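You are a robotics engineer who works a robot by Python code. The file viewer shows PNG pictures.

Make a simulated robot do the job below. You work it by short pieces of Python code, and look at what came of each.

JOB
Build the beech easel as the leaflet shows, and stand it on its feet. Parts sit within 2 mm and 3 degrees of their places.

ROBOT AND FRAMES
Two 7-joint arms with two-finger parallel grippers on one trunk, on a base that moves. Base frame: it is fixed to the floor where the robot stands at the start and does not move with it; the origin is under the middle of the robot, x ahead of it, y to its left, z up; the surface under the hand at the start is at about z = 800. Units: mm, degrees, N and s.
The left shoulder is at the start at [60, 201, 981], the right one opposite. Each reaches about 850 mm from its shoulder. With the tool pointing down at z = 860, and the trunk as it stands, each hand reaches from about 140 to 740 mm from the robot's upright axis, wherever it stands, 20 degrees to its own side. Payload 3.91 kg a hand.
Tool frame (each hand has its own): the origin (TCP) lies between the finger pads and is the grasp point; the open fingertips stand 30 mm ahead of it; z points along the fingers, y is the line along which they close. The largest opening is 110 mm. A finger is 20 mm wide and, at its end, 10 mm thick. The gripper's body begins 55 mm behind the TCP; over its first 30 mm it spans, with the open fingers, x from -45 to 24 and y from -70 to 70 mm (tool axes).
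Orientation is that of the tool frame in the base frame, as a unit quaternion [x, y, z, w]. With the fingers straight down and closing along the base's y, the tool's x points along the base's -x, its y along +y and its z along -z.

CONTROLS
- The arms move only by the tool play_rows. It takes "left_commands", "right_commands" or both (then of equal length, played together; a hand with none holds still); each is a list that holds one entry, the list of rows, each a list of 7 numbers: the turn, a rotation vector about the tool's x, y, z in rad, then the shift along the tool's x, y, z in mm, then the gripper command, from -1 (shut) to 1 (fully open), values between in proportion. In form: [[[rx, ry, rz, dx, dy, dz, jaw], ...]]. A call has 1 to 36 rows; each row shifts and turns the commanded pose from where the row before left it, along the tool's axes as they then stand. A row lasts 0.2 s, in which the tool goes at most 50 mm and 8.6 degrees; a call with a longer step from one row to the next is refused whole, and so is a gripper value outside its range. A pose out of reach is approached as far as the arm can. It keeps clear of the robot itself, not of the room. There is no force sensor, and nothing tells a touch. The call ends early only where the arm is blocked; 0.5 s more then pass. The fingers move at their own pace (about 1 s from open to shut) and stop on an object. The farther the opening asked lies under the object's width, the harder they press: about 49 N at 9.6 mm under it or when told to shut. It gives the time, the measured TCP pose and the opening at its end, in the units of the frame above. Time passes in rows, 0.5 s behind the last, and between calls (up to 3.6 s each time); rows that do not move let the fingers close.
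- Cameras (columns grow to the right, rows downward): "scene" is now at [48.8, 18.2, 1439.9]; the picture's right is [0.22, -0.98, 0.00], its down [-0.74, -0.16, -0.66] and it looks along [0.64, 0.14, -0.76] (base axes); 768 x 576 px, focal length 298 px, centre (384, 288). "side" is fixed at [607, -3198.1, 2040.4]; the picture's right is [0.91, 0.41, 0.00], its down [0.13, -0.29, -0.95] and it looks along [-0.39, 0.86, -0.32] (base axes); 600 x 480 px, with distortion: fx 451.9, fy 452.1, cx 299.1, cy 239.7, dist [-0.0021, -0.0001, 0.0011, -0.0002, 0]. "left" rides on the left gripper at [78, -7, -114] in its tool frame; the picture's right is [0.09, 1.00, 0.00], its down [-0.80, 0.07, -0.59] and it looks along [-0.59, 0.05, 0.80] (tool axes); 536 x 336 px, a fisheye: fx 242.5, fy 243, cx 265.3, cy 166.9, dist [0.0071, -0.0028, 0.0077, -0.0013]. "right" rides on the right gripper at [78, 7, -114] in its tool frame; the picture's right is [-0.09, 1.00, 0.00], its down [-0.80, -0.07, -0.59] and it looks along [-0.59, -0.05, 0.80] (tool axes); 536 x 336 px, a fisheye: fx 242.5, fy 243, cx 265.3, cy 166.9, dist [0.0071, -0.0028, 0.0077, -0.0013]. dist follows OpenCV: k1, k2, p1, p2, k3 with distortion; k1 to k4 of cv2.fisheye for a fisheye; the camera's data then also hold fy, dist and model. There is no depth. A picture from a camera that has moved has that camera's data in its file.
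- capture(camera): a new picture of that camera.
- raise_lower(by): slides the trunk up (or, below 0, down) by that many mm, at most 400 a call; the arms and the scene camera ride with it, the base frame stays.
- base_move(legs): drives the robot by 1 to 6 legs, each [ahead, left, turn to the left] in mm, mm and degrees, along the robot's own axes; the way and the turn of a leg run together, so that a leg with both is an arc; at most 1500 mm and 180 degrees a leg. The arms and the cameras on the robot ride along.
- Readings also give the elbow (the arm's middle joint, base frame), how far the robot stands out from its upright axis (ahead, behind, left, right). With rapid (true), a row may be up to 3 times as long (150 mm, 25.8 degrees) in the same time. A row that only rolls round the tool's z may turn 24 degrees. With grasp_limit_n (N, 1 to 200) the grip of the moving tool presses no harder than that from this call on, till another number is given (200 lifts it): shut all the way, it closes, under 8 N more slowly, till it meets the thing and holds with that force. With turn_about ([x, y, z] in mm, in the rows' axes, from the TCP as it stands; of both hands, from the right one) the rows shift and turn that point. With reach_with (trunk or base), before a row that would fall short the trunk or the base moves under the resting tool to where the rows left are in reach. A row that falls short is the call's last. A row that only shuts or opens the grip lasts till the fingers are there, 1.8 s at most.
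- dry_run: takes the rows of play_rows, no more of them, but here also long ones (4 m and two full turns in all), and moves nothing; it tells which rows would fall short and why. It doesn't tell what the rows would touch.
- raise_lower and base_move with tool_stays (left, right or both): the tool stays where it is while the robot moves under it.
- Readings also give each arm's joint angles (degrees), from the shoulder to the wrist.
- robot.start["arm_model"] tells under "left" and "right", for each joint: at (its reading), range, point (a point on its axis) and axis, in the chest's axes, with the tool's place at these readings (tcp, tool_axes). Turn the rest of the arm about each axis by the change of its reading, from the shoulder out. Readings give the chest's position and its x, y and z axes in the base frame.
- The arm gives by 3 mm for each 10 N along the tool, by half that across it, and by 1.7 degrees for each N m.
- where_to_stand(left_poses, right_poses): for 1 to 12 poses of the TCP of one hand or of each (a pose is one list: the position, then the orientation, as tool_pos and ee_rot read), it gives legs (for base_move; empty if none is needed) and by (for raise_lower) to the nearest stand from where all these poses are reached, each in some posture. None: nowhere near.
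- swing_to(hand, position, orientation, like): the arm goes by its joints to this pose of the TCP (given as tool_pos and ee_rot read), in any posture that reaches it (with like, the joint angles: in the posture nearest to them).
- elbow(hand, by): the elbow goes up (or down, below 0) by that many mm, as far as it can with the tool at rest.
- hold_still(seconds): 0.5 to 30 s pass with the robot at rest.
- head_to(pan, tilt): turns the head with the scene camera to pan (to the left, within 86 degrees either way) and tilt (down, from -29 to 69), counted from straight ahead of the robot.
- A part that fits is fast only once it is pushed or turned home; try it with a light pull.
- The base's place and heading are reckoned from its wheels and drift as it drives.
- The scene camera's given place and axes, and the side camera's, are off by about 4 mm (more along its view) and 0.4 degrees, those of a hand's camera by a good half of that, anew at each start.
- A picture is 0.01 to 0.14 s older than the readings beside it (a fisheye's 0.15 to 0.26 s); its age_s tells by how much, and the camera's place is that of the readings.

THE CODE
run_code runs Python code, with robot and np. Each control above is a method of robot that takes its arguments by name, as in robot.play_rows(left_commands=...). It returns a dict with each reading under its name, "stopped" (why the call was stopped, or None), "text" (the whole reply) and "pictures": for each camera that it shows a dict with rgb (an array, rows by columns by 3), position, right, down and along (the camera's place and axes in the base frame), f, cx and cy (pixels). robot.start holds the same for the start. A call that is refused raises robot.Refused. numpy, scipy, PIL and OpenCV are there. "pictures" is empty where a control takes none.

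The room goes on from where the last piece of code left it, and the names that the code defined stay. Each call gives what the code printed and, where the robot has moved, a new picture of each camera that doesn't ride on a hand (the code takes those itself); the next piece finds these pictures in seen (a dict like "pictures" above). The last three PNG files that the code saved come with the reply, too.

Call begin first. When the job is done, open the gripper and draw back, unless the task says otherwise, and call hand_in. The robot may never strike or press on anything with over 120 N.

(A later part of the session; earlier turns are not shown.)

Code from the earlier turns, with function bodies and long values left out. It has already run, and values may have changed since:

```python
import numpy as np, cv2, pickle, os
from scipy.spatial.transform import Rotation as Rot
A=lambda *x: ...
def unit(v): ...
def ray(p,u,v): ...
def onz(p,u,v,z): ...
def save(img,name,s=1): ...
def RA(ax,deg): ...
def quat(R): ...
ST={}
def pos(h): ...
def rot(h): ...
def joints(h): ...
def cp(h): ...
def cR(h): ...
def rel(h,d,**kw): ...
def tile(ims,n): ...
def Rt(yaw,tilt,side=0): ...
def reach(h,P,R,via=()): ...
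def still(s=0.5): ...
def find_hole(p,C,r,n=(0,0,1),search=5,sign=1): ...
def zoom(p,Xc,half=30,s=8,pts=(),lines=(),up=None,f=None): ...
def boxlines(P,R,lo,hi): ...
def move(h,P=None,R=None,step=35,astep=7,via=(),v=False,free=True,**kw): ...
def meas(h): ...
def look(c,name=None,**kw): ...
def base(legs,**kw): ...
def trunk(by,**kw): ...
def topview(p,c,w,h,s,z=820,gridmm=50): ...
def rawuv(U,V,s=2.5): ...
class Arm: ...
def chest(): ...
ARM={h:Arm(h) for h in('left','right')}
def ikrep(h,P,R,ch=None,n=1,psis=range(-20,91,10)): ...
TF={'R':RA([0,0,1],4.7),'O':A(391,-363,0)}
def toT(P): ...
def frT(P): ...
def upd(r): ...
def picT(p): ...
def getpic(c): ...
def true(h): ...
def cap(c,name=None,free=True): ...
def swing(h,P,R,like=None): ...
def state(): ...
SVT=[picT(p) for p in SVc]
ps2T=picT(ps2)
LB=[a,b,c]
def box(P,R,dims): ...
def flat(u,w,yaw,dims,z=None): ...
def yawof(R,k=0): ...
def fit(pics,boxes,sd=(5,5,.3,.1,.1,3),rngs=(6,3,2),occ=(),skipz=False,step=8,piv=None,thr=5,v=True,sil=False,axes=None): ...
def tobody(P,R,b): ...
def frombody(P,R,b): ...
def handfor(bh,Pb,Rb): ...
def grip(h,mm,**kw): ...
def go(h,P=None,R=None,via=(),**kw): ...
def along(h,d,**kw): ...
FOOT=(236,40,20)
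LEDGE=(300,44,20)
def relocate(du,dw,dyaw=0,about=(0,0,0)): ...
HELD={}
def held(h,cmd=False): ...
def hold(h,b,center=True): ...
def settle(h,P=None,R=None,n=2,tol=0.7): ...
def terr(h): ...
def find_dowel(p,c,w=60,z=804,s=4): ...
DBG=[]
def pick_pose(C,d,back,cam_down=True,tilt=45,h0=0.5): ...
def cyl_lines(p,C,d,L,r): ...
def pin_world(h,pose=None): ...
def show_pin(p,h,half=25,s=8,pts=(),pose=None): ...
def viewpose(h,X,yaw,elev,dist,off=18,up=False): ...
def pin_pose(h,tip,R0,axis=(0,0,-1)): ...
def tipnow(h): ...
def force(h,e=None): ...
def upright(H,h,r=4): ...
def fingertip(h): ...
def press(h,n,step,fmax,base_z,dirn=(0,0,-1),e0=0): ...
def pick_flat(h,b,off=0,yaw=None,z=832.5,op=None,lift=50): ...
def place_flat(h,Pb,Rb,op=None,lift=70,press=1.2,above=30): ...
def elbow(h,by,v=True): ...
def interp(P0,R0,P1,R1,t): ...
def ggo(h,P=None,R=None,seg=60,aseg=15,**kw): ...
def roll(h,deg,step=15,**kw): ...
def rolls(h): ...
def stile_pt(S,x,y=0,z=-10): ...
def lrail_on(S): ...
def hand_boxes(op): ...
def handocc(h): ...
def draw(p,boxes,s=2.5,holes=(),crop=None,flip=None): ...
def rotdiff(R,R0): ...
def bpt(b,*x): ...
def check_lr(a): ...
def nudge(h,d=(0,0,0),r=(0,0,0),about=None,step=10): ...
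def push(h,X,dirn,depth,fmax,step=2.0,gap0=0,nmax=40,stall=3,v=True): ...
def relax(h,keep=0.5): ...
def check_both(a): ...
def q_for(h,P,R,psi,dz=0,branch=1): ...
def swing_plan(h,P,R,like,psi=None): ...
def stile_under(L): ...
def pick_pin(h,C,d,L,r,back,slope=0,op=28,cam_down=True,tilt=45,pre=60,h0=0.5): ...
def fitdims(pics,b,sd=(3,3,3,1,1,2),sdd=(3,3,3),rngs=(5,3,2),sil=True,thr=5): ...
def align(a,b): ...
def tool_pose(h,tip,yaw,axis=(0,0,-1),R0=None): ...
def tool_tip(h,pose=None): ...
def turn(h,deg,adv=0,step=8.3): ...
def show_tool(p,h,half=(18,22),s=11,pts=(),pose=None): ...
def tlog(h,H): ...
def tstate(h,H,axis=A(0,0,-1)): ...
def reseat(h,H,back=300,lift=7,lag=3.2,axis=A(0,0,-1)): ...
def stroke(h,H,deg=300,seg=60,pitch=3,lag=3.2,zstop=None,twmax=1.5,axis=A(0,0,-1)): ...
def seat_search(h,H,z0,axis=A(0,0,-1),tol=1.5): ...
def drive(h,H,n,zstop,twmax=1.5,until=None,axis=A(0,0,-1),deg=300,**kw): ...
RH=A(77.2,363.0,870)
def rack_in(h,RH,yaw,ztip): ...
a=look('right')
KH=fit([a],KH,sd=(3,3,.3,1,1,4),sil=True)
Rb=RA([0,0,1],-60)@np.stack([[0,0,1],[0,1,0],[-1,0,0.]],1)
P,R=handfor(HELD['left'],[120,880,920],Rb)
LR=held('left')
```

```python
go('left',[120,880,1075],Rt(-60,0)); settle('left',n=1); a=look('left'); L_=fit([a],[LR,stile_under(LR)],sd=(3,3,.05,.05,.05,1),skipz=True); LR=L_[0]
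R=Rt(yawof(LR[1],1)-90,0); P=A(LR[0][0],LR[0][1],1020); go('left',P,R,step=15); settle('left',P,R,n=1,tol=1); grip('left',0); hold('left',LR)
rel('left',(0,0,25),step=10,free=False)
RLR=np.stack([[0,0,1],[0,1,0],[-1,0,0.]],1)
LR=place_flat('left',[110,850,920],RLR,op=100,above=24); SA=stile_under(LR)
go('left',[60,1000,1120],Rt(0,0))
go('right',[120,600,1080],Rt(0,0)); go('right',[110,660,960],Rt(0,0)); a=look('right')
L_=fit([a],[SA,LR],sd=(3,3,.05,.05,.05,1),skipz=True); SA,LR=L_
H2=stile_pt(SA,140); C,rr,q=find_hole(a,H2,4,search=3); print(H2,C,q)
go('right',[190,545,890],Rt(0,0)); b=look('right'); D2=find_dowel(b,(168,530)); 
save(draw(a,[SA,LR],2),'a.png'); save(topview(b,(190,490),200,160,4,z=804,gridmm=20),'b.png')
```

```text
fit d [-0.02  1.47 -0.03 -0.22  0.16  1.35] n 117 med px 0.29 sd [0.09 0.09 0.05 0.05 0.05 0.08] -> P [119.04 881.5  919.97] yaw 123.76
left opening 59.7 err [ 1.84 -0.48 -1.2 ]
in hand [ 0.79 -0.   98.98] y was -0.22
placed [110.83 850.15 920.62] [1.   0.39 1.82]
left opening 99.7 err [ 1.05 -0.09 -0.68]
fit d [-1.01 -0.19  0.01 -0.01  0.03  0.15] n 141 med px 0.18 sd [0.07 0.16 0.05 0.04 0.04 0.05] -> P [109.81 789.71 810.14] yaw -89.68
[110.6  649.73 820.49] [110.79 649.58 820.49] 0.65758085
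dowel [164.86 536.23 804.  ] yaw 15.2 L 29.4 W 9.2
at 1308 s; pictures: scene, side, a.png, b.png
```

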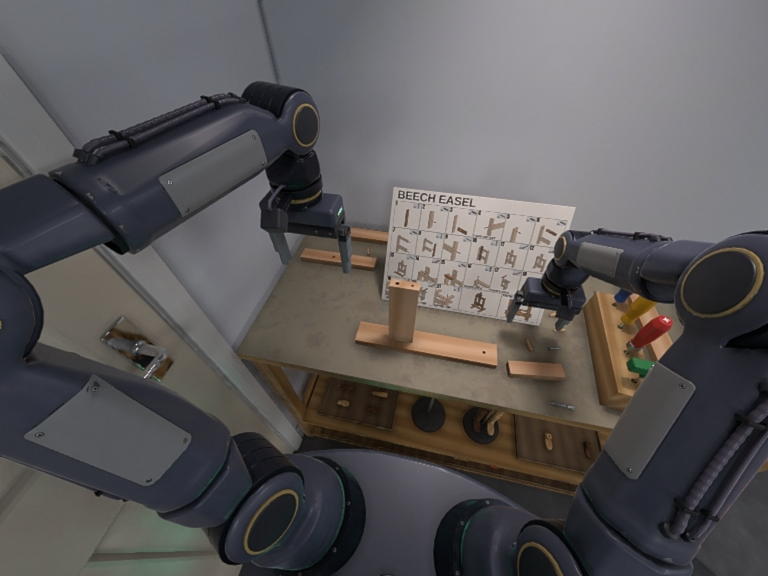

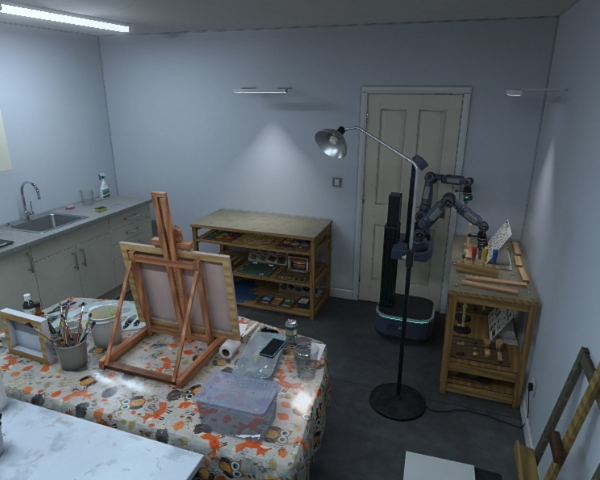

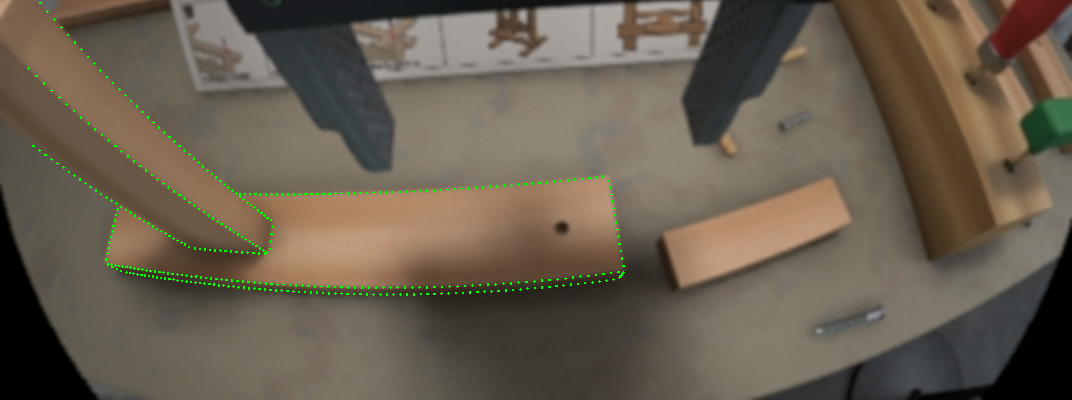

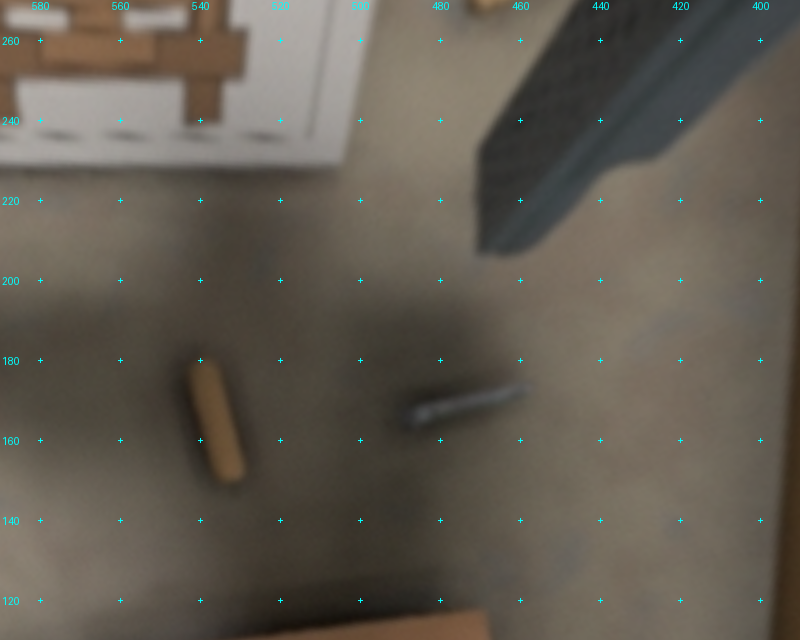

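```python
src20=r'''
def pin_in(h,H,R0,axis=A(0,0,-1),rh=4,depth=8,fmax=26,side=30,measure=True,top_sign=-1):
    """held pin into the hole at H (axis points into the hole); returns the hole as measured"""
    H=A(H); axis=A(axis); lean=R0[:,2]-axis*(R0[:,2]@axis); lean=unit(lean) if np.linalg.norm(lean)>.2 else -R0[:,0]
    ims=[]
    if measure:
        P,R=pin_pose(h,H-axis*16-lean*side,R0,axis); go(h,P,R); settle(h,n=1); a=look(h)
        C,rr,q=find_hole(a,H,rh,n=axis,search=4); print('hole',C,'d',C-H,'r %.1f q %.2f'%(rr,q))
        ims.append(show_pin(a,h,25,8,pts=[C]))
        if q>0.35: H=H+(C-H)*0.7
    P,R=pin_pose(h,H-axis*10,R0,axis); go(h,P,R,step=15); settle(h,n=1)
    go(h,P+axis*6.5,R,step=4); es=[]
    for i in range(3):
        still(); t=tipnow(h)-H; lat=t-axis*(t@axis); es.append(lat)
        if np.linalg.norm(lat)<0.6: break
        nudge(h,-lat*0.75)
    print('lateral',es[-1].round(2),'gap %.1f'%(-t@axis))
    g=-t@axis; got,F=push(h,tipnow(h),axis,g+3.0,13,step=1.5,gap0=g)
    if got<g+2.2:
        print('not entered'); relax(h,-2); a=look(h,free=False); ims.append(show_pin(a,h,25,8,pts=[H])); save(tile(ims,3),'pin.png'); raise RuntimeError('pin did not enter')
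    relax(h,0); g=-(tipnow(h)-H)@axis
    push(h,tipnow(h),axis,depth+g,fmax,step=2,gap0=g); relax(h,0.3)
    a=look(h,free=False); ims.append(show_pin(a,h,25,8,pts=[H])); save(tile(ims,3),'pin.png')
    return H
def let_go(h,op=30,back=45,axis=A(0,0,-1)):
    grip(h,op); move(h,cp(h)-A(axis)*back*0.7-cR(h)[:,2]*back*0.5,free=False,step=20)
def press_home(h,H,R,axis=A(0,0,-1),start=25,fmax=62,via=None):
    axis=A(axis); grip(h,0); P=H-axis*(30+start)
    go(h,P-axis*20,R); go(h,P,R,step=10); settle(h,n=1); t=fingertip(h); g=-(t-H)@axis
    got,F=push(h,t,axis,30,fmax,step=2.5,gap0=g); move(h,P-axis*25,R,free=False,step=15); return g-got
'''
open('h20.py','w').write(src20); exec(src20)
C,d,L=D2; P,R=pick_pose(C,d,10); print(ikrep('right',P,R))
go('right',[150,535,930],Rt(15,20))
a=pick_pin('right',C,d,30,4,10); state()
go('right',[140,540,960],Rt(0,10)); go('right',[120,570,940],Rt(-90,-20))
H2=pin_in('right',A(110.7,649.65,820),Rt(-90,-45))
```

```text
r m23 psi-20 [-28  47 -60 129 -54 -48  35] el[ -46  615 1256]
right opening 28.8 err [ 1.39 -0.45  0.9 ]
down [-0.02  1.99 -0.58]
right opening 11.8 err [0.17 1.91 1.22]
right opening 6.3 err [0.41 2.3  0.32]
[array([ 0.25,  0.  , 34.05]), array([-0.71,  0.  ,  0.71]), 30, 4]
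opening 6.3
left [  59.77 1000.62 1120.7 ] z [-0.01 -0.   -1.  ] x [-1.   -0.    0.01] op 99.7 q [-21.3   5.   -4.   89.9 -18.7  91.5  18.1] el [-237.76 1097.93 1324.1 ]
right [140.93 531.79 853.4 ] z [ 0.68  0.19 -0.71] x [-0.68 -0.19 -0.71] op 6.3 q [ 37.1  25.2  21.6 128.9  -5.6 -14.8 -38.2] el [-151.04  401.38 1257.4 ]
robot [-319.33  789.17    0.2 ] chest z 1000.8 t 1321.2
hole [112.29 649.98 820.  ] d [1.59 0.33 0.  ] r 3.5 q 0.70
lateral [-0.12  0.19  0.  ] gap 3.2
push 1.5:0N 0.5:1N -0.6:2N -2.8:0N -3.5:3N | lat [ 0.09 -0.24  0.  ] rot [0.29 0.22 0.15]
push -4.1:5N -5.6:7N -5.0:18N -6.3:21N -7.7:23N -9.4:25N | lat [0.82 0.38 0.  ] rot [-0.42 -0.32 -0.08]
at 1345 s; pictures: scene, side, pin.png
```

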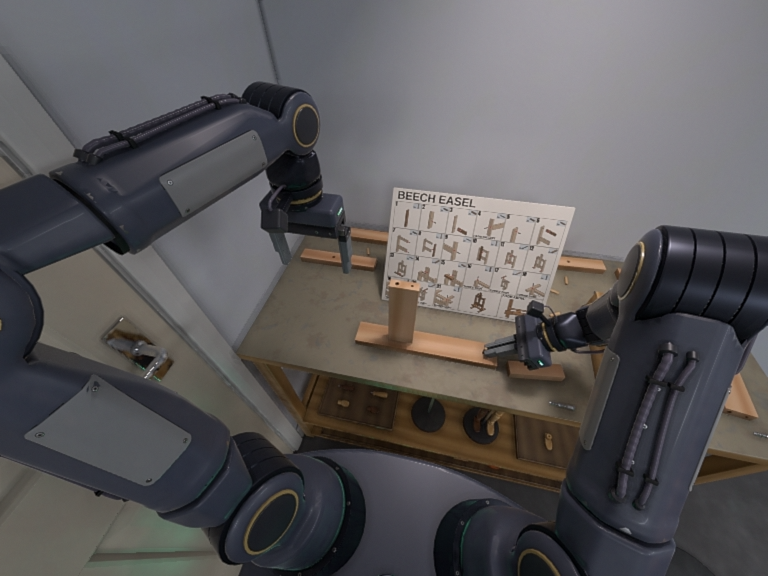

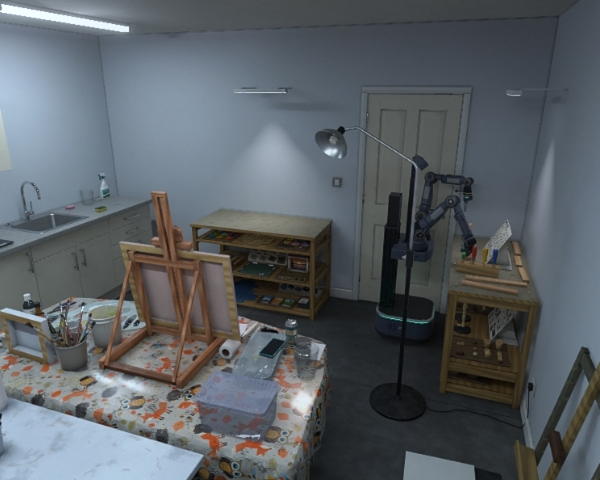

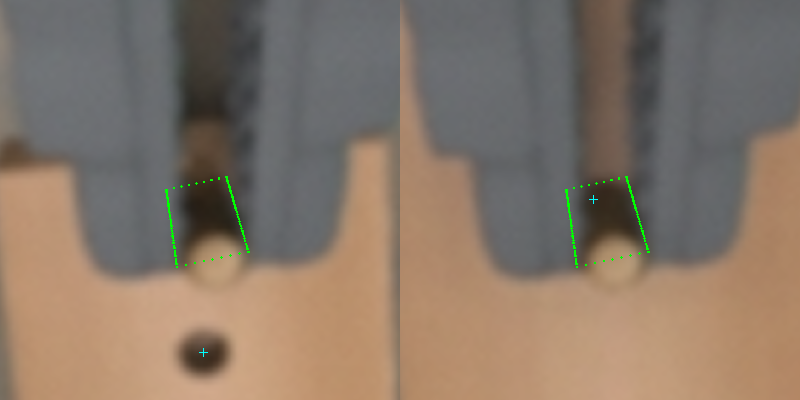

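```python
let_go('right'); go('right',[110,620,920],Rt(-60,0))
print('proud',press_home('right',H2,Rt(0,0)))
go('right',[100,600,1000],Rt(0,0)); trunk(100)
go('right',[-100,640,1200],Rt(0,0)); go('left',[-100,940,1200],Rt(0,0)); state(); print(ST['stands out'])
C,Rc=chest()
for tgt in([490,1040,833],[468,1190,833]):
    print(robot.where_to_stand(right_poses=[[*map(float,frT(tgt)),*quat(TF['R']@Rt(90,0))]])['text'])
```

```text
right opening 30.4 err [-0.38  0.12 -0.03]
right opening 0.1 err [-0.49 -0.54 -0.6 ]
push 23.8:1N 21.2:1N 20.4:6N 20.3:14N 20.1:22N 19.1:27N 18.5:33N 18.1:41N 18.2:49N 18.2:57N 18.2:66N | lat [-0.38 -1.52  0.  ] rot [ 0.3  -0.38  0.09]
proud 18.164408936921973
chest [-323.66  789.03 1100.8 ] None
left [-100.26  939.73 1200.3 ] z [-0.  0. -1.] x [-1. -0.  0.] op 99.7 q [-31.5 -14.2   9.1 114.9 -13.1  92.2  41.3] el [-335.13 1147.37 1397.3 ]
right [ -99.53  639.86 1202.1 ] z [ 0.  0. -1.] x [-1.   -0.01 -0.  ] op 0.1 q [-86.7 -17.8 -32.8 114.7 -20.9  97.1  56.6] el [-273.09  385.03 1368.7 ]
robot [-319.33  789.17    0.2 ] chest z 1099.8 t 1377.7
[287.0, 287.0, 431.0, 487.0]
legs: None
by: None
legs: None
by: None
at 1378 s; pictures: scene, side
```

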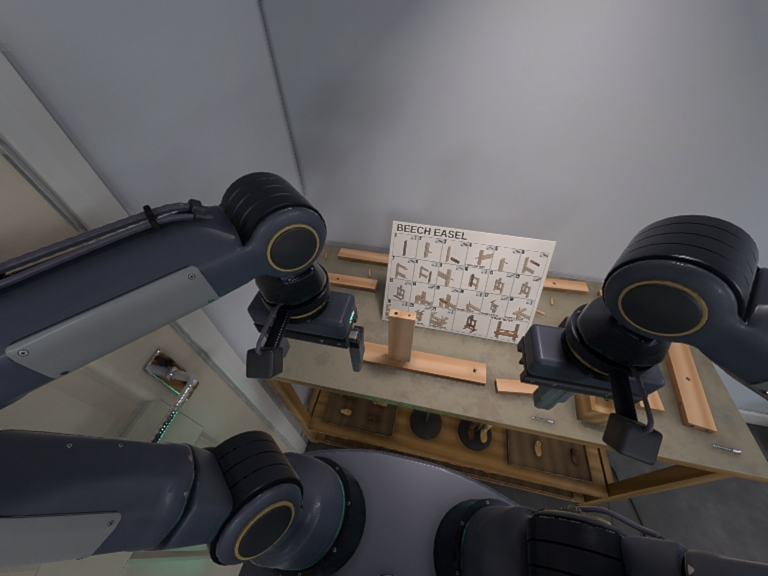

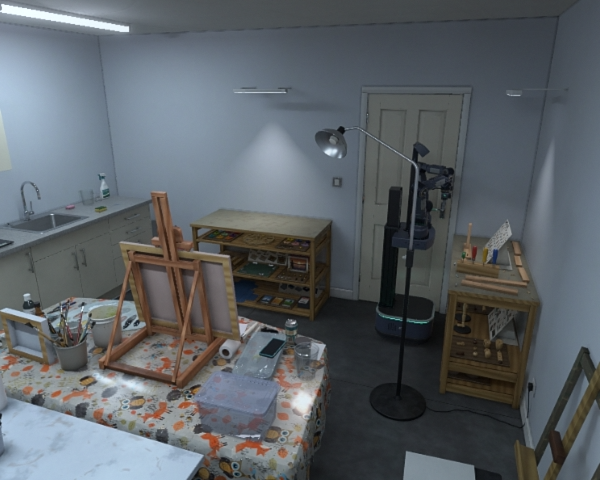

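```python
go('left',[-120,1000,1150],Rt(-150,0)) if False else None
a=look('left'); b=look('right')
sd_=getpic('side')
save(np.hstack([topview(a,(-150,950),500,400,1.6,z=250,gridmm=50),topview(b,(-150,620),500,400,1.6,z=250,gridmm=50)]),'a.png')
save(sd_['rgb'][180:440,150:560],'b.png',3.2)
for n,uv in dict(cab=(314,319),cab2=(330,290),cloth=(327,372),lamp=(398,400),base1=(373,328),base2=(410,343),base3=(431,336),leg=(441,392),leg2=(519,408)).items(): print(n,onz(sd_,*uv,760 if n=='cloth' else 0))
```

```text
cab [-1128.51   704.86     0.  ]
cab2 [-1159.77  1360.48     0.  ]
cloth [ -500.81 -1090.34   760.  ]
lamp [-238.28 -190.12    0.  ]
base1 [-582.69  723.26    0.  ]
base2 [-243.4   579.62    0.  ]
base3 [-85.32 754.47   0.  ]
leg [35.72 -2.41 -0.  ]
leg2 [537.18  -2.65   0.  ]
at 1379 s; pictures: scene, side, a.png, b.png
```

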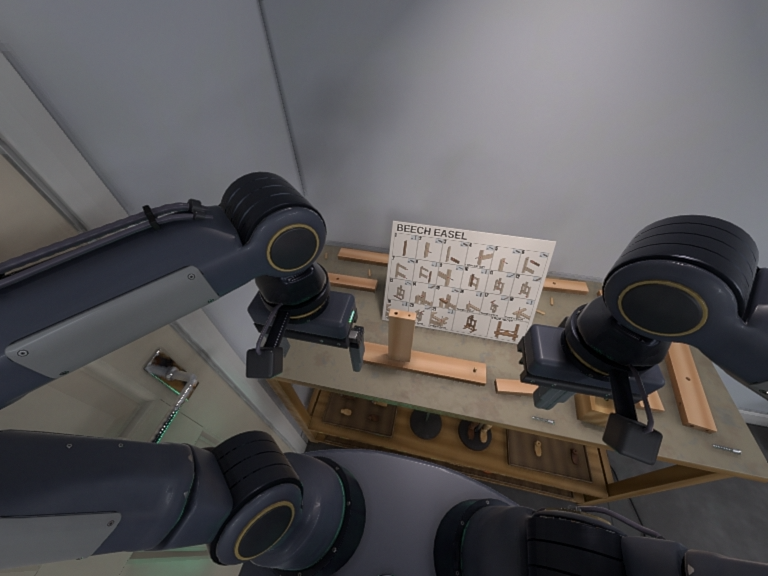

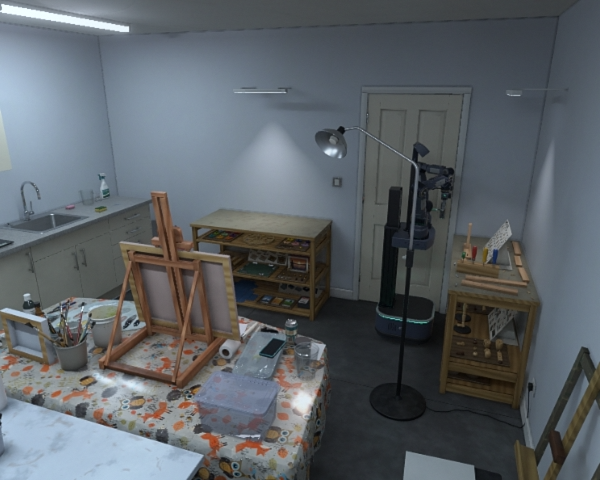

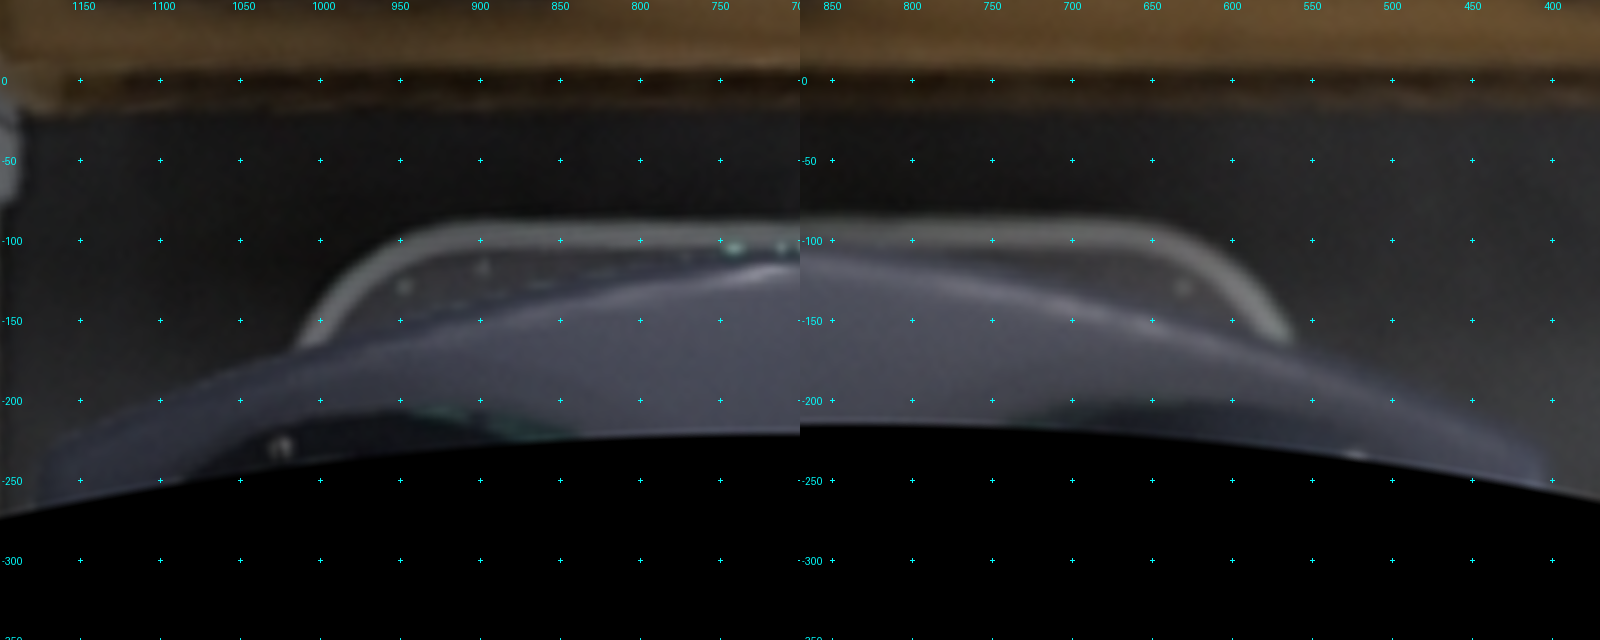

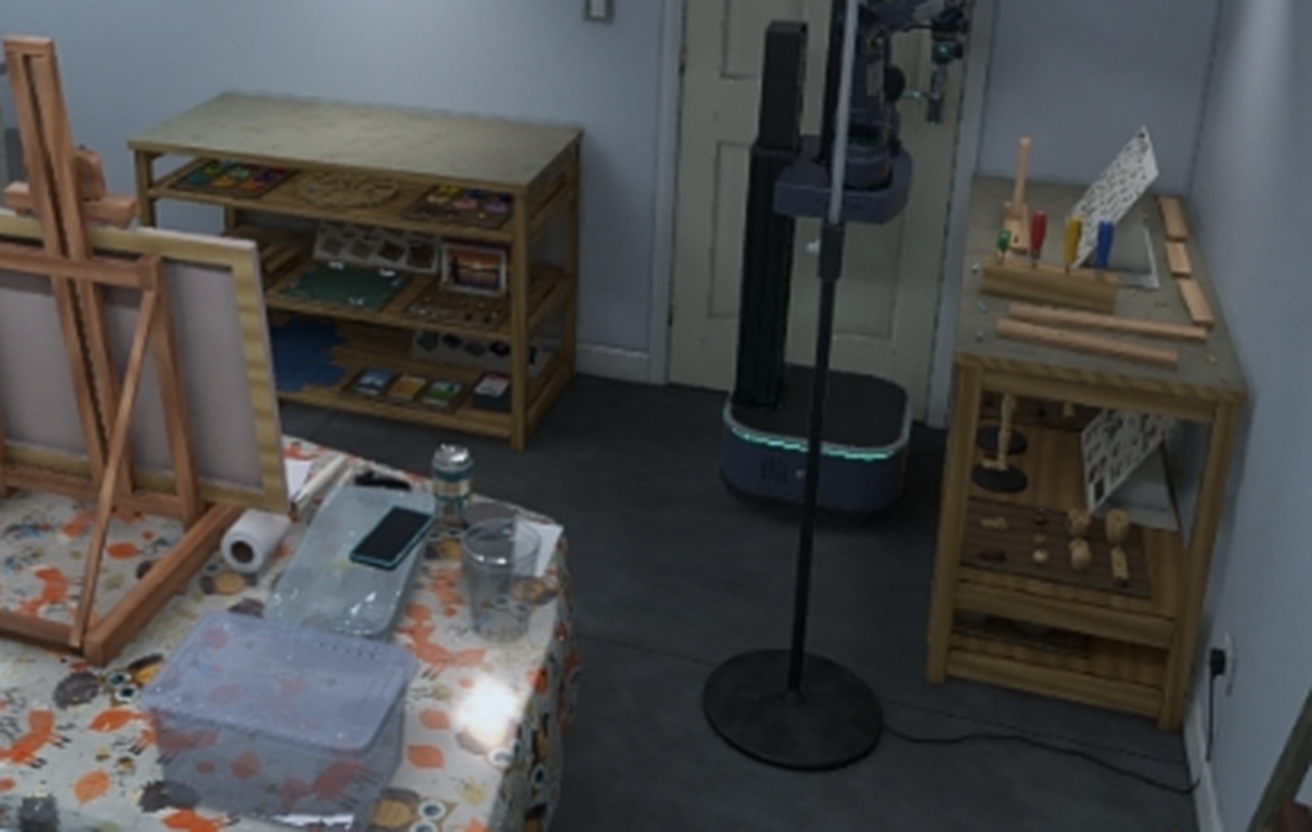

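```python
base([[0,0,90]]); state(); base([[70,-12,0]]); state()
upd(robot.head_to(pan=-75,tilt=45)); grip('right',100)
go('right',[60,1060,1180],Rt(45,0)); go('right',[250,1080,1050],Rt(0,0)); a=look('right'); state()
F1=fit([a],flat(356,1091.5,90,FOOT),sd=(15,15,.05,.05,.05,3),rngs=(12,6,3,2),skipz=True); save(draw(a,[F1],2),'a.png')
```

```text
base [-325.76  785.39   88.6 ] None [287.0, 287.0, 431.0, 487.0]
left [-468.64 1018.48 1201.3 ] z [ 0.  0. -1.] x [-0.02 -1.   -0.  ] op 99.7 q [-31.5 -14.3   9.1 114.9 -13.1  92.2  41.3] el [-680.76  787.78 1392.9 ]
right [-169.03 1011.2  1202.5 ] z [-0.    0.01 -1.  ] x [-0.02 -1.   -0.01] op 0.1 q [-86.7 -17.8 -32.8 114.7 -20.8  97.1  56.5] el [  85.46  832.25 1368.1 ]
robot [-325.76  785.39   88.6 ] chest z 1100.8 t 1383.3
base [-308.83  858.35   88.5 ] None [287.0, 287.0, 431.0, 487.0]
left [-455.26 1086.11 1199.3 ] z [ 0.  0. -1.] x [-0.02 -1.   -0.  ] op 99.7 q [-31.5 -14.3   9.1 114.9 -13.1  92.2  41.3] el [-667.02  854.78 1391.5 ]
right [-156.31 1079.29 1203.5 ] z [-0.    0.01 -1.  ] x [-0.02 -1.   -0.01] op 0.1 q [-86.7 -17.8 -32.8 114.7 -20.8  97.1  56.5] el [  98.52  902.01 1365.8 ]
robot [-308.83  858.35   88.5 ] chest z 1101.4 t 1385.2
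right opening 100.5 err [-1.09  0.3   0.21]
left [-454.69 1086.87 1200.1 ] z [-0.  0. -1.] x [-0.02 -1.   -0.  ] op 99.7 q [-31.5 -14.3   9.1 114.9 -13.1  92.3  41.3] el [-662.22  855.79 1392.7 ]
right [ 251.1  1082.22 1049.5 ] z [-0. -0. -1.] x [-1. -0.  0.] op 100.5 q [-54.4 -30.6 -84.6  98.5 -48.8  77.   64.8] el [ 123.18  808.98 1325.3 ]
robot [-308.84  858.25   88.5 ] chest z 1101.3 t 1394.2
fit d [ 4.03 -7.45  0.    0.   -0.01 -0.22] n 60 med px 0.18 sd [0.13 0.39 0.05 0.05 0.05 0.12] -> P [ 360.03 1084.05  810.  ] yaw 89.78
at 1394 s; pictures: scene, side, a.png
```

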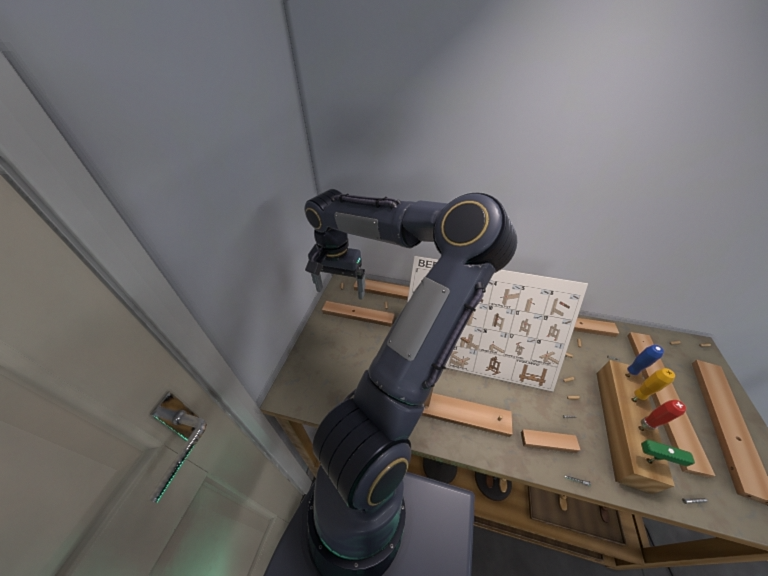

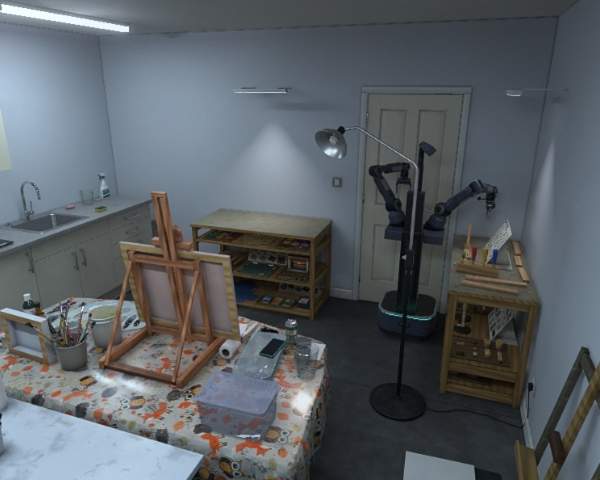

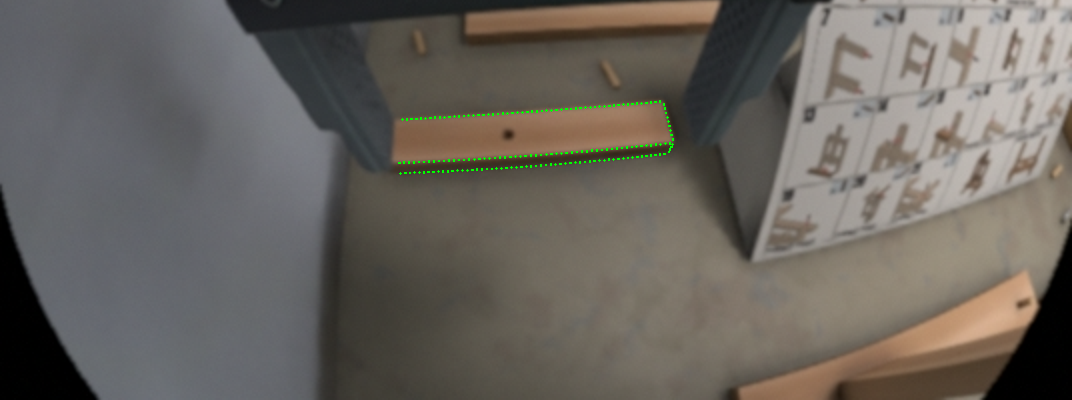

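```python
relocate(4,-7.5)
def plane_of(p,a_,b_): 
    n=np.cross(ray(p,*a_),ray(p,*b_)); return unit(n),unit(n)@p['position']
pl=[plane_of(LB[2],rawuv(386,305),rawuv(357,110)),plane_of(ps2T,(186,203),(100,42))]
for z in(850,1000):
    M=np.array([p_[0][:2] for p_ in pl]); print(np.linalg.solve(M,[pl[0][1]-pl[0][0]@A(1,10.7,0)-pl[0][0][2]*z,pl[1][1]-pl[1][0][2]*z]))
src21=r'''
def boxdist(X,b):
    Y=(X-b[0])@b[1]; return np.linalg.norm(np.maximum(np.maximum(b[2]-Y,Y-b[3]),0),axis=-1)
_lr=np.stack([[0,1,0],[0.5,0,0.866],[0.866,0,-0.5]],1)
ENV={'leaflet':[A(229,719,800),_lr,A(-214,0,0),A(214,302,5)],'wedge':[A(0,0,0),np.eye(3),A(300,590,800),A(430,850,900)],
 'backwall':[A(0,0,0),np.eye(3),A(556,-2000,0),A(900,3000,3000)],'leftwall':[A(0,0,0),np.eye(3),A(-2000,1258,0),A(900,3000,3000)],
 'rack':[A(45,366,800),RA([0,0,1],-4.7),A(0,-35,0),A(280,35,70)],'key':[A(77,364,870),np.eye(3),A(-14,-40,0),A(14,40,66)],
 'tools':[A(45,366,800),RA([0,0,1],-4.7),A(84,-16,70),A(252,16,190)],'lamp':[A(-238,-190,0),np.eye(3),A(-18,-18,0),A(18,18,1800)],
 'handle':[A(0,0,0),np.eye(3),A(-240,1195,970),A(-70,1260,1030)]}
def spheres(h,P,R,E,S):
    W=P+R@A(0,0,-205); out=[]
    for t in np.linspace(0,1,7): out.append((*(S+(E-S)*t),66))
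    for t in np.linspace(0,1,9): out.append((*(E+(W-E)*t),62-12*min(1,t*3)))
    for z in(-170,-135): out.append((*(P+R@A(0,0,z)),46))
    for y in(-52,-26,0,26,52):
        for x in(-27,6):
            for z in(-72,-100): out.append((*(P+R@A(x,y,z)),19))
    out.append((*(P+R@A(80,0,-122)),27))
    o=ST[h+'_opening']/2
    for y in(-1,1):
        for z in(-40,-15,10,24): out.append((*(P+R@A(0,y*(o+7),z)),11 if z<0 else 8))
    return np.array(out)
def shoulder(h): C,Rc=chest(); return C+Rc@ARM[h].S
def swivel(h):
    S=shoulder(h); W=pos(h)+rot(h)@A(0,0,-205); v=unit(W-S); e=A(ST[h+'_elbow'])-S; e=unit(e-v*(v@e)); up=unit(A(0,0,1)-v*v[2])
    return np.degrees(np.arctan2(np.cross(up,e)@v,up@e))*(-1 if h=='left' else 1)
def clear(h,P=None,R=None,psi=None,skip=()):
    if P is None: P,R,E=pos(h),rot(h),A(ST[h+'_elbow'])
    else:
        L=ARM[h].ik(P,R,None,[swivel(h) if psi is None else psi])
        if not L: return [(np.nan,'no ik')]
        E=L[0][3]
    Sp=spheres(h,A(P),R,E,shoulder(h)); out=[]
    for n,b in ENV.items():
        if n in skip: continue
        d=boxdist(Sp[:,:3],b)-Sp[:,3]; out.append((round(float(d.min())),n,int(d.argmin())))
    return sorted(out)[:3]
def cgo(h,P=None,R=None,seg=50,aseg=15,lim=6,skip=(),**kw):
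    """go in short pieces; stops where the model of the room says the next piece comes too near"""
    P=cp(h) if P is None else A(P); R=cR(h) if R is None else R
    ok,t=reach(h,P,R)
    if not ok: raise RuntimeError('not in reach: '+t)
    P0,R0=cp(h),cR(h); n=int(np.ceil(max(np.linalg.norm(P-P0)/seg,np.degrees(Rot.from_matrix(R0.T@R).magnitude())/aseg,1))); worst=(999,)
    for i in range(1,n+1):
        T=interp(P0,R0,P,R,i/n); c=clear(h,*T,skip=skip)[0]
        if c[0]<lim: raise RuntimeError('would come too near: %s at %s'%(c,T[0]))
        move(h,*T,astep=7.6,**kw); worst=min(worst,clear(h,skip=skip)[0])
    if worst[0]<25: print('nearest',worst)
'''
open('h21.py','w').write(src21); exec(src21)
print(swivel('right'),clear('right'))
for psi in(30,15,0,-10):
    print(psi,clear('right',[487,1050,833],Rt(90,0),psi),clear('right',[468,1190,833],Rt(105,20),psi),clear('right',[418,1015,833],Rt(15,0),psi))
```

```text
[ 519.47 1241.14]
[ 542.86 1257.98]
51.91807003778674 [(97, 'leftwall', 35), (131, 'leaflet', 42), (219, 'handle', 0)]
30 [(-2, 'backwall', 18), (26, 'leaflet', 11), (117, 'wedge', 38)] [(8, 'backwall', 21), (35, 'leftwall', 18), (77, 'leaflet', 10)] [(7, 'leaflet', 13), (79, 'backwall', 18), (94, 'wedge', 20)]
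15 [(-2, 'backwall', 18), (39, 'leaflet', 12), (117, 'wedge', 38)] [(8, 'backwall', 21), (35, 'leftwall', 18), (88, 'leaflet', 11)] [(18, 'leaflet', 13), (79, 'backwall', 18), (94, 'wedge', 20)]
0 [(-2, 'backwall', 18), (48, 'leaflet', 12), (117, 'wedge', 38)] [(8, 'backwall', 21), (35, 'leftwall', 18), (97, 'leaflet', 11)] [(27, 'leaflet', 14), (79, 'backwall', 18), (94, 'wedge', 20)]
-10 [(-2, 'backwall', 18), (55, 'leaflet', 12), (117, 'wedge', 38)] [(8, 'backwall', 21), (35, 'leftwall', 18), (103, 'leaflet', 11)] [(31, 'leaflet', 14), (79, 'backwall', 18), (94, 'wedge', 20)]
at 1394 s; pictures: none, as the robot has not moved
```

```python
g=lambda k,U,V:(SVT[k],*rawuv(U,V,2.8))
print('skirting foot',onz(*g(6,1100,178),0),onz(*g(6,1250,160),0),onz(*g(7,1100,235),0),onz(*g(8,1150,268),0))
print('skirting foot scene',onz(ps2T,600,366,0),onz(ps2T,680,376,0))
print('table back edge',onz(*g(9,600,373),800),onz(*g(9,900,352),800))
# right gripper as seen by the scene camera
go('right',[200,1060,1150],Rt(0,0)); still(); s=cap('scene'); P,R=meas('right')
save(np.hstack([zoom(s,P+R@A(0,0,-60),130,3,lines=boxlines(P,R,(-45,-70,-85),(24,70,-55)))]),'a.png')
```

```text
skirting foot [ 540.85 -620.7     0.  ] [  528.86 -1038.27     0.  ] [ 537.72 -532.12    0.  ] [ 537.43 -607.49    0.  ]
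skirting foot scene [ 548.89 -611.71    0.  ] [ 546.29 -997.      0.  ]
table back edge [539.66 250.97 800.  ] [537.47  85.52 800.  ]
at 1396 s; pictures: scene, side, a.png
```

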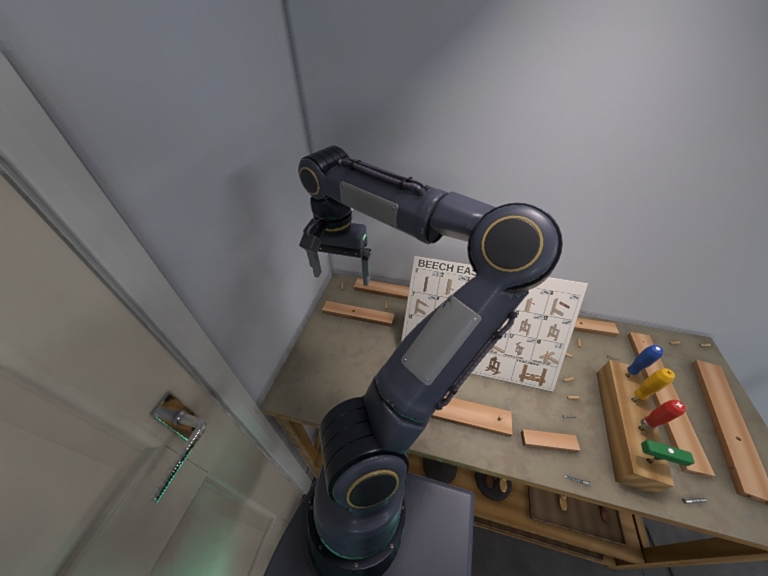

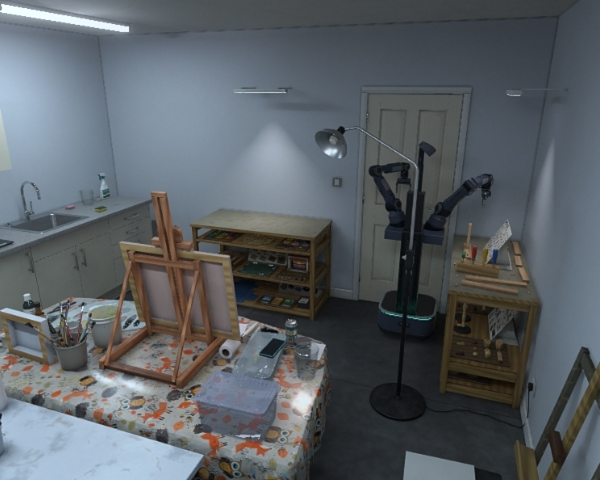

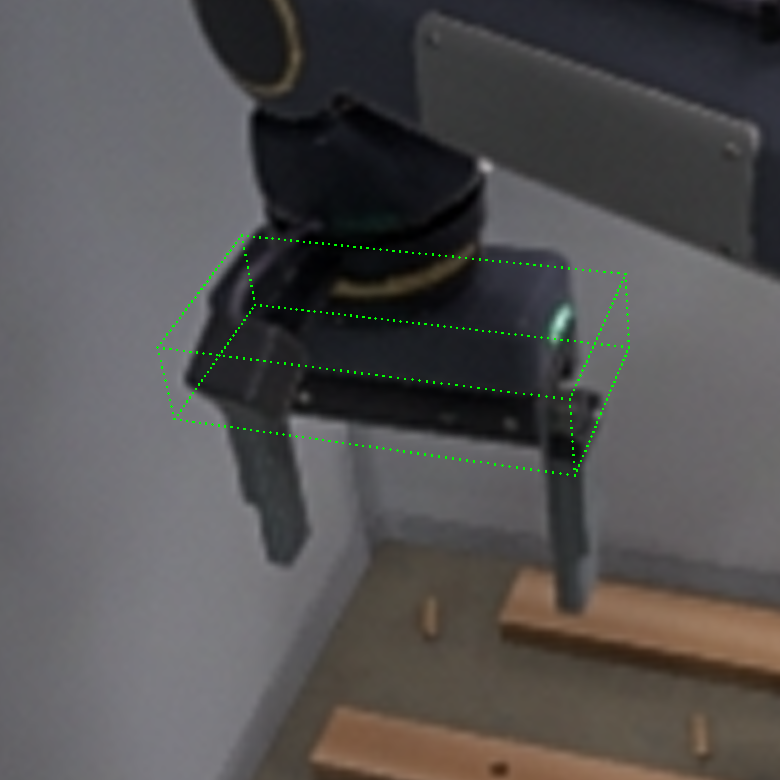

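```python
ENV['backwall'][2][0]=553
def envL(SA,LR): ENV['stileA']=SA; ENV['lrail']=LR
envL(SA,LR)
elbow('right',80); print(swivel('right'))
cgo('right',[330,1090,980],Rt(0,0)); cgo('right',[450,1090,930],Rt(0,10)); a=look('right'); print(swivel('right'))
LE=fit([a],flat(486,992,89.5,LEDGE),sd=(5,8,.05,.05,.05,2),skipz=True)
D10=find_dowel(a,(418,1012)); D9=find_dowel(a,(468,1188))
save(draw(a,[LE],2),'a.png'); save(tile(DBG[-2:],2),'b.png')
```

```text
right elbow [ -22.84  848.93 1420.8 ]
24.077124570393757
-13.241516085357043
fit d [-2.28 -0.93 -0.01  0.05 -0.03 -0.38] n 82 med px 0.28 sd [0.09 0.23 0.05 0.06 0.05 0.06] -> P [483.72 991.07 809.99] yaw 89.12
dowel [ 418.18 1011.93  804.  ] yaw 17.0 L 29.2 W 9.5
dowel [ 470.93 1188.64  804.  ] yaw 18.3 L 29.3 W 10.1
at 1406 s; pictures: scene, side, a.png, b.png
```

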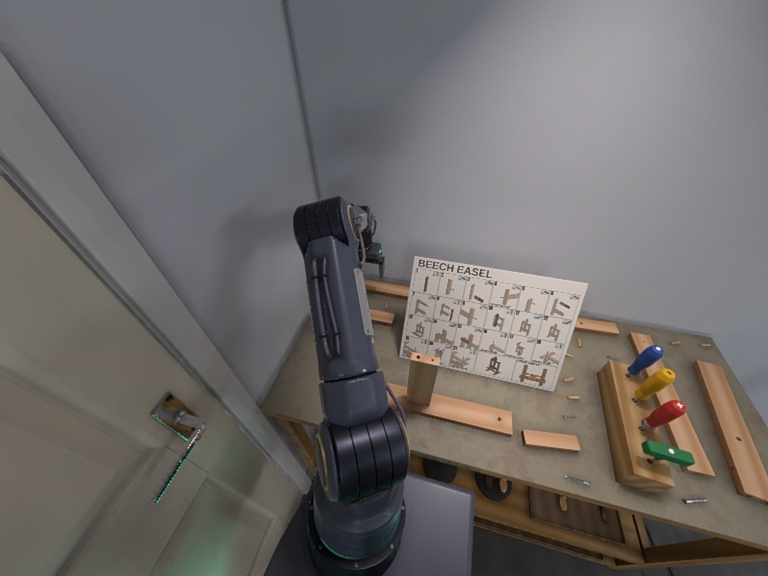

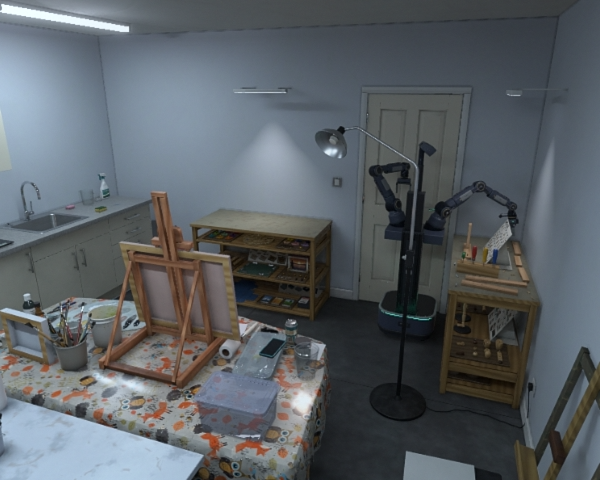

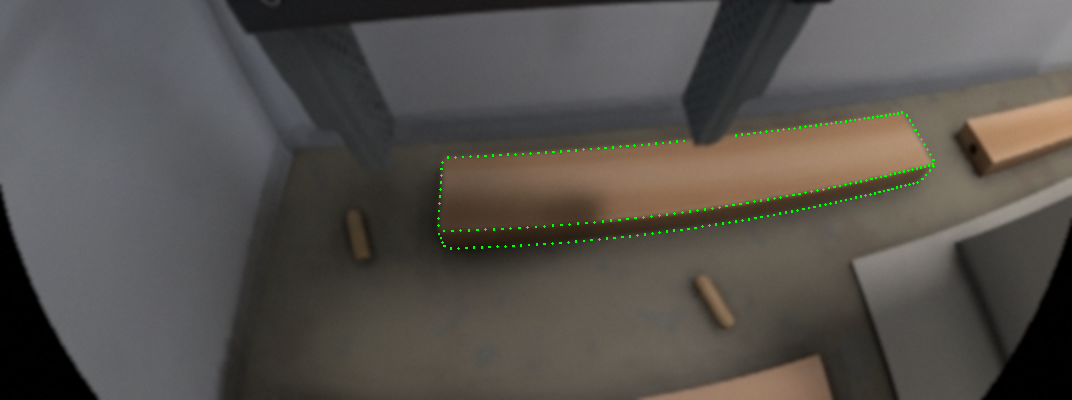

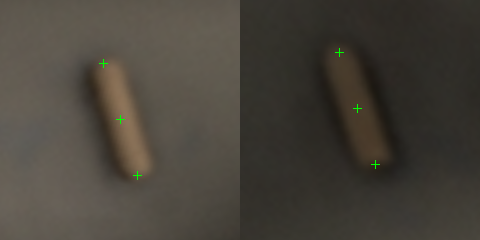

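```python
src22=r'''
def grab_down(h,C,yaw,op=28,tilt=0,side=0,pre=45,lift=45,**kw):
    R=Rt(yaw,tilt,side); low=max(abs(R[2,0])*10,0); K=A(C[0],C[1],800.6+low); P=K-R[:,2]*30
    grip(h,op); cgo(h,P+A(0,0,pre),R,**kw); cgo(h,P+A(0,0,10),R,step=15,**kw); settle(h,n=1)
    go(h,P+A(0,0,-.5),R,step=6,free=False); still(); e=meas(h)[0]-P
    grip(h,0); o=ST[h+'_opening']; rel(h,(0,0,lift),step=15,free=False); print('down err',e,'opening',o,ST[h+'_opening'])
    GR[h]=(tilt,low)
GR={}
def put_down(h,u,w,yaw,op=26,pre=45,lift=50,**kw):
    tilt,low=GR[h]; R=Rt(yaw,tilt); P=A(u,w,800.6+low)-R[:,2]*30
    cgo(h,P+A(0,0,pre),R,**kw); cgo(h,P+A(0,0,8),R,step=15,**kw); settle(h,n=1); go(h,P+A(0,0,-1),R,step=5,free=False); still()
    grip(h,max(ST[h+'_opening']+5,11)); grip(h,op); rel(h,(0,0,lift),step=15,free=False)
'''
open('h22.py','w').write(src22); exec(src22)
cgo('right',[420,1040,900],Rt(17,0))
grab_down('right',D10[0],17)
cgo('right',[330,1060,960],Rt(0,0)); cgo('right',[200,1020,1110]); cgo('right',[200,760,1110]); state()
put_down('right',200,760,0); a=look('right'); find_dowel(a,(200,760)); state()
```

```text
right opening 28.0 err [ 1.31 -0.02  0.8 ]
right opening 5.8 err [ 0.65 -2.05 -0.4 ]
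right cmd [ 418.18 1011.93  875.1 ] err [ 0.65 -3.26  1.6 ] [ 0.1   0.13 -0.02] open 5.8
down err [ 0.58 -1.43 -0.26] opening 5.8 5.8
left [-458.83 1092.67 1200.6 ] z [ 0.  0. -1.] x [-0.02 -1.   -0.  ] op 99.7 q [-31.5 -14.3   9.1 114.8 -13.1  92.3  41.3] el [-669.49  862.66 1393.3 ]
right [ 199.45  760.32 1110.2 ] z [ 0.01 -0.   -1.  ] x [-1.    0.   -0.01] op 5.8 q [ 33.1 -29.3 -61.5 102.  -24.6  72.3  -4. ] el [-100.48  780.86 1408.4 ]
robot [-312.84  865.75   88.5 ] chest z 1099.6 t 1429.3
right cmd [ 200.    760.   1063.12] err [ 3.6   1.98 -1.92] [-0.01 -0.23  0.  ] open 5.8
nearest (23, 'leaflet', 42)
right opening 10.8 err [ 1.19 -0.53  0.4 ]
STOPPED stopped in row 1 (right hand): the arm was blocked; the commanded pose is now the measured one ['stopped in row 1 (right hand): the arm was blocked; the commanded pose is now the measured one']
right opening 29.0 err [-1.44 -0.89  0.06]
dowel [200.63 758.34 804.  ] yaw 0.4 L 29.3 W 9.4
left [-458.55 1092.45 1200.7 ] z [-0.  0. -1.] x [-0.02 -1.   -0.  ] op 99.7 q [-31.5 -14.3   9.1 115.  -13.1  92.1  41.3] el [-670.55  863.15 1393.3 ]
right [202.57 757.95 878.7 ] z [-0.  0. -1.] x [-1. -0.  0.] op 26.0 q [ -15.   -36.3 -116.7  114.3  -45.2   35.3   10.9] el [  23.18  724.04 1339.  ]
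robot [-312.84  865.75   88.5 ] chest z 1101.4 t 1442.2
at 1442 s; pictures: scene, side
```

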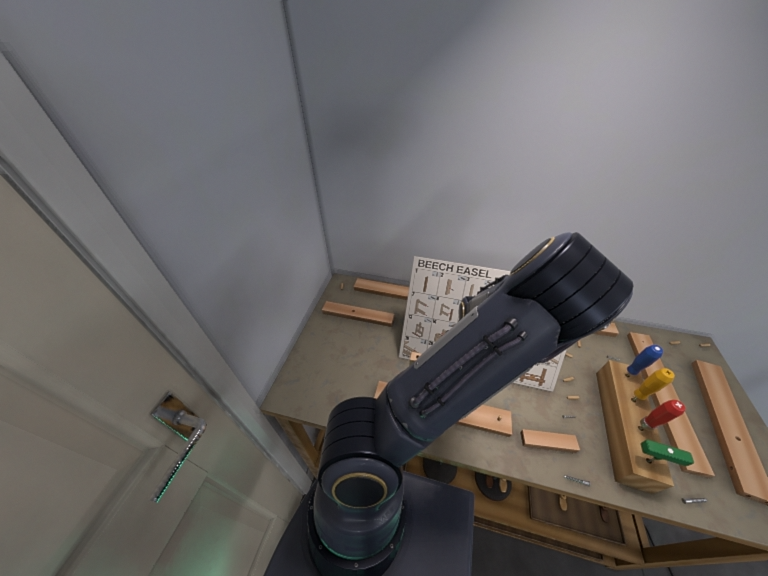

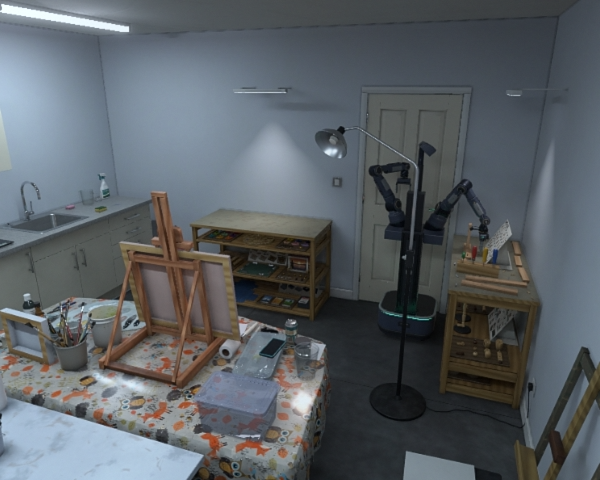

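```python
src22=src22.replace("go(h,P+A(0,0,-1),R,step=5,free=False); still()\n    grip(h,max","go(h,P+A(0,0,0.3),R,step=5,free=False); still()\n    grip(h,max").replace("go(h,P+A(0,0,-.5),R,step=6,free=False)","go(h,P+A(0,0,.3),R,step=6,free=False)"); open('h22.py','w').write(src22); exec(src22)
cgo('right',[200,760,1110]); trunk(40); cgo('right',[200,1040,1130],Rt(45,0)); grip('right',106)
cgo('right',[330,1065,1000],Rt(89,0)); cgo('right',[464,1060,880]); print(swivel('right'),clear('right'),clear('right',[464,1060,832.5],Rt(89,0)))
a=look('right'); LE=fit([a],LE,sd=(3,3,.05,.05,.05,1),skipz=True); save(draw(a,[LE],2),'a.png')
```

```text
right cmd [ 200.26  760.05 1064.05] err [ 0.16  1.09 -3.35] [-0.07  0.05  0.04] open 26.0
chest [-314.14  865.75 1141.1 ] None
right cmd [ 199.66  900.44 1139.41] err [-2.77 -0.44 -2.11] [ 0.2  -0.25 -0.06] open 26.0
right opening 105.8 err [-1.18  0.71  1.  ]
nearest (19, 'backwall', 19)
-19.086387734664477 [(19, 'backwall', 19), (79, 'leaflet', 38), (139, 'lrail', 3)] [(18, 'backwall', 18), (74, 'leaflet', 13), (118, 'wedge', 38)]
fit d [ 1.4  -0.03  0.    0.    0.   -0.32] n 20 med px 0.06 sd [0.15 3.   0.05 0.05 0.05 0.12] -> P [485.12 991.04 809.99] yaw 88.80
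at 1464 s; pictures: scene, side, a.png
```

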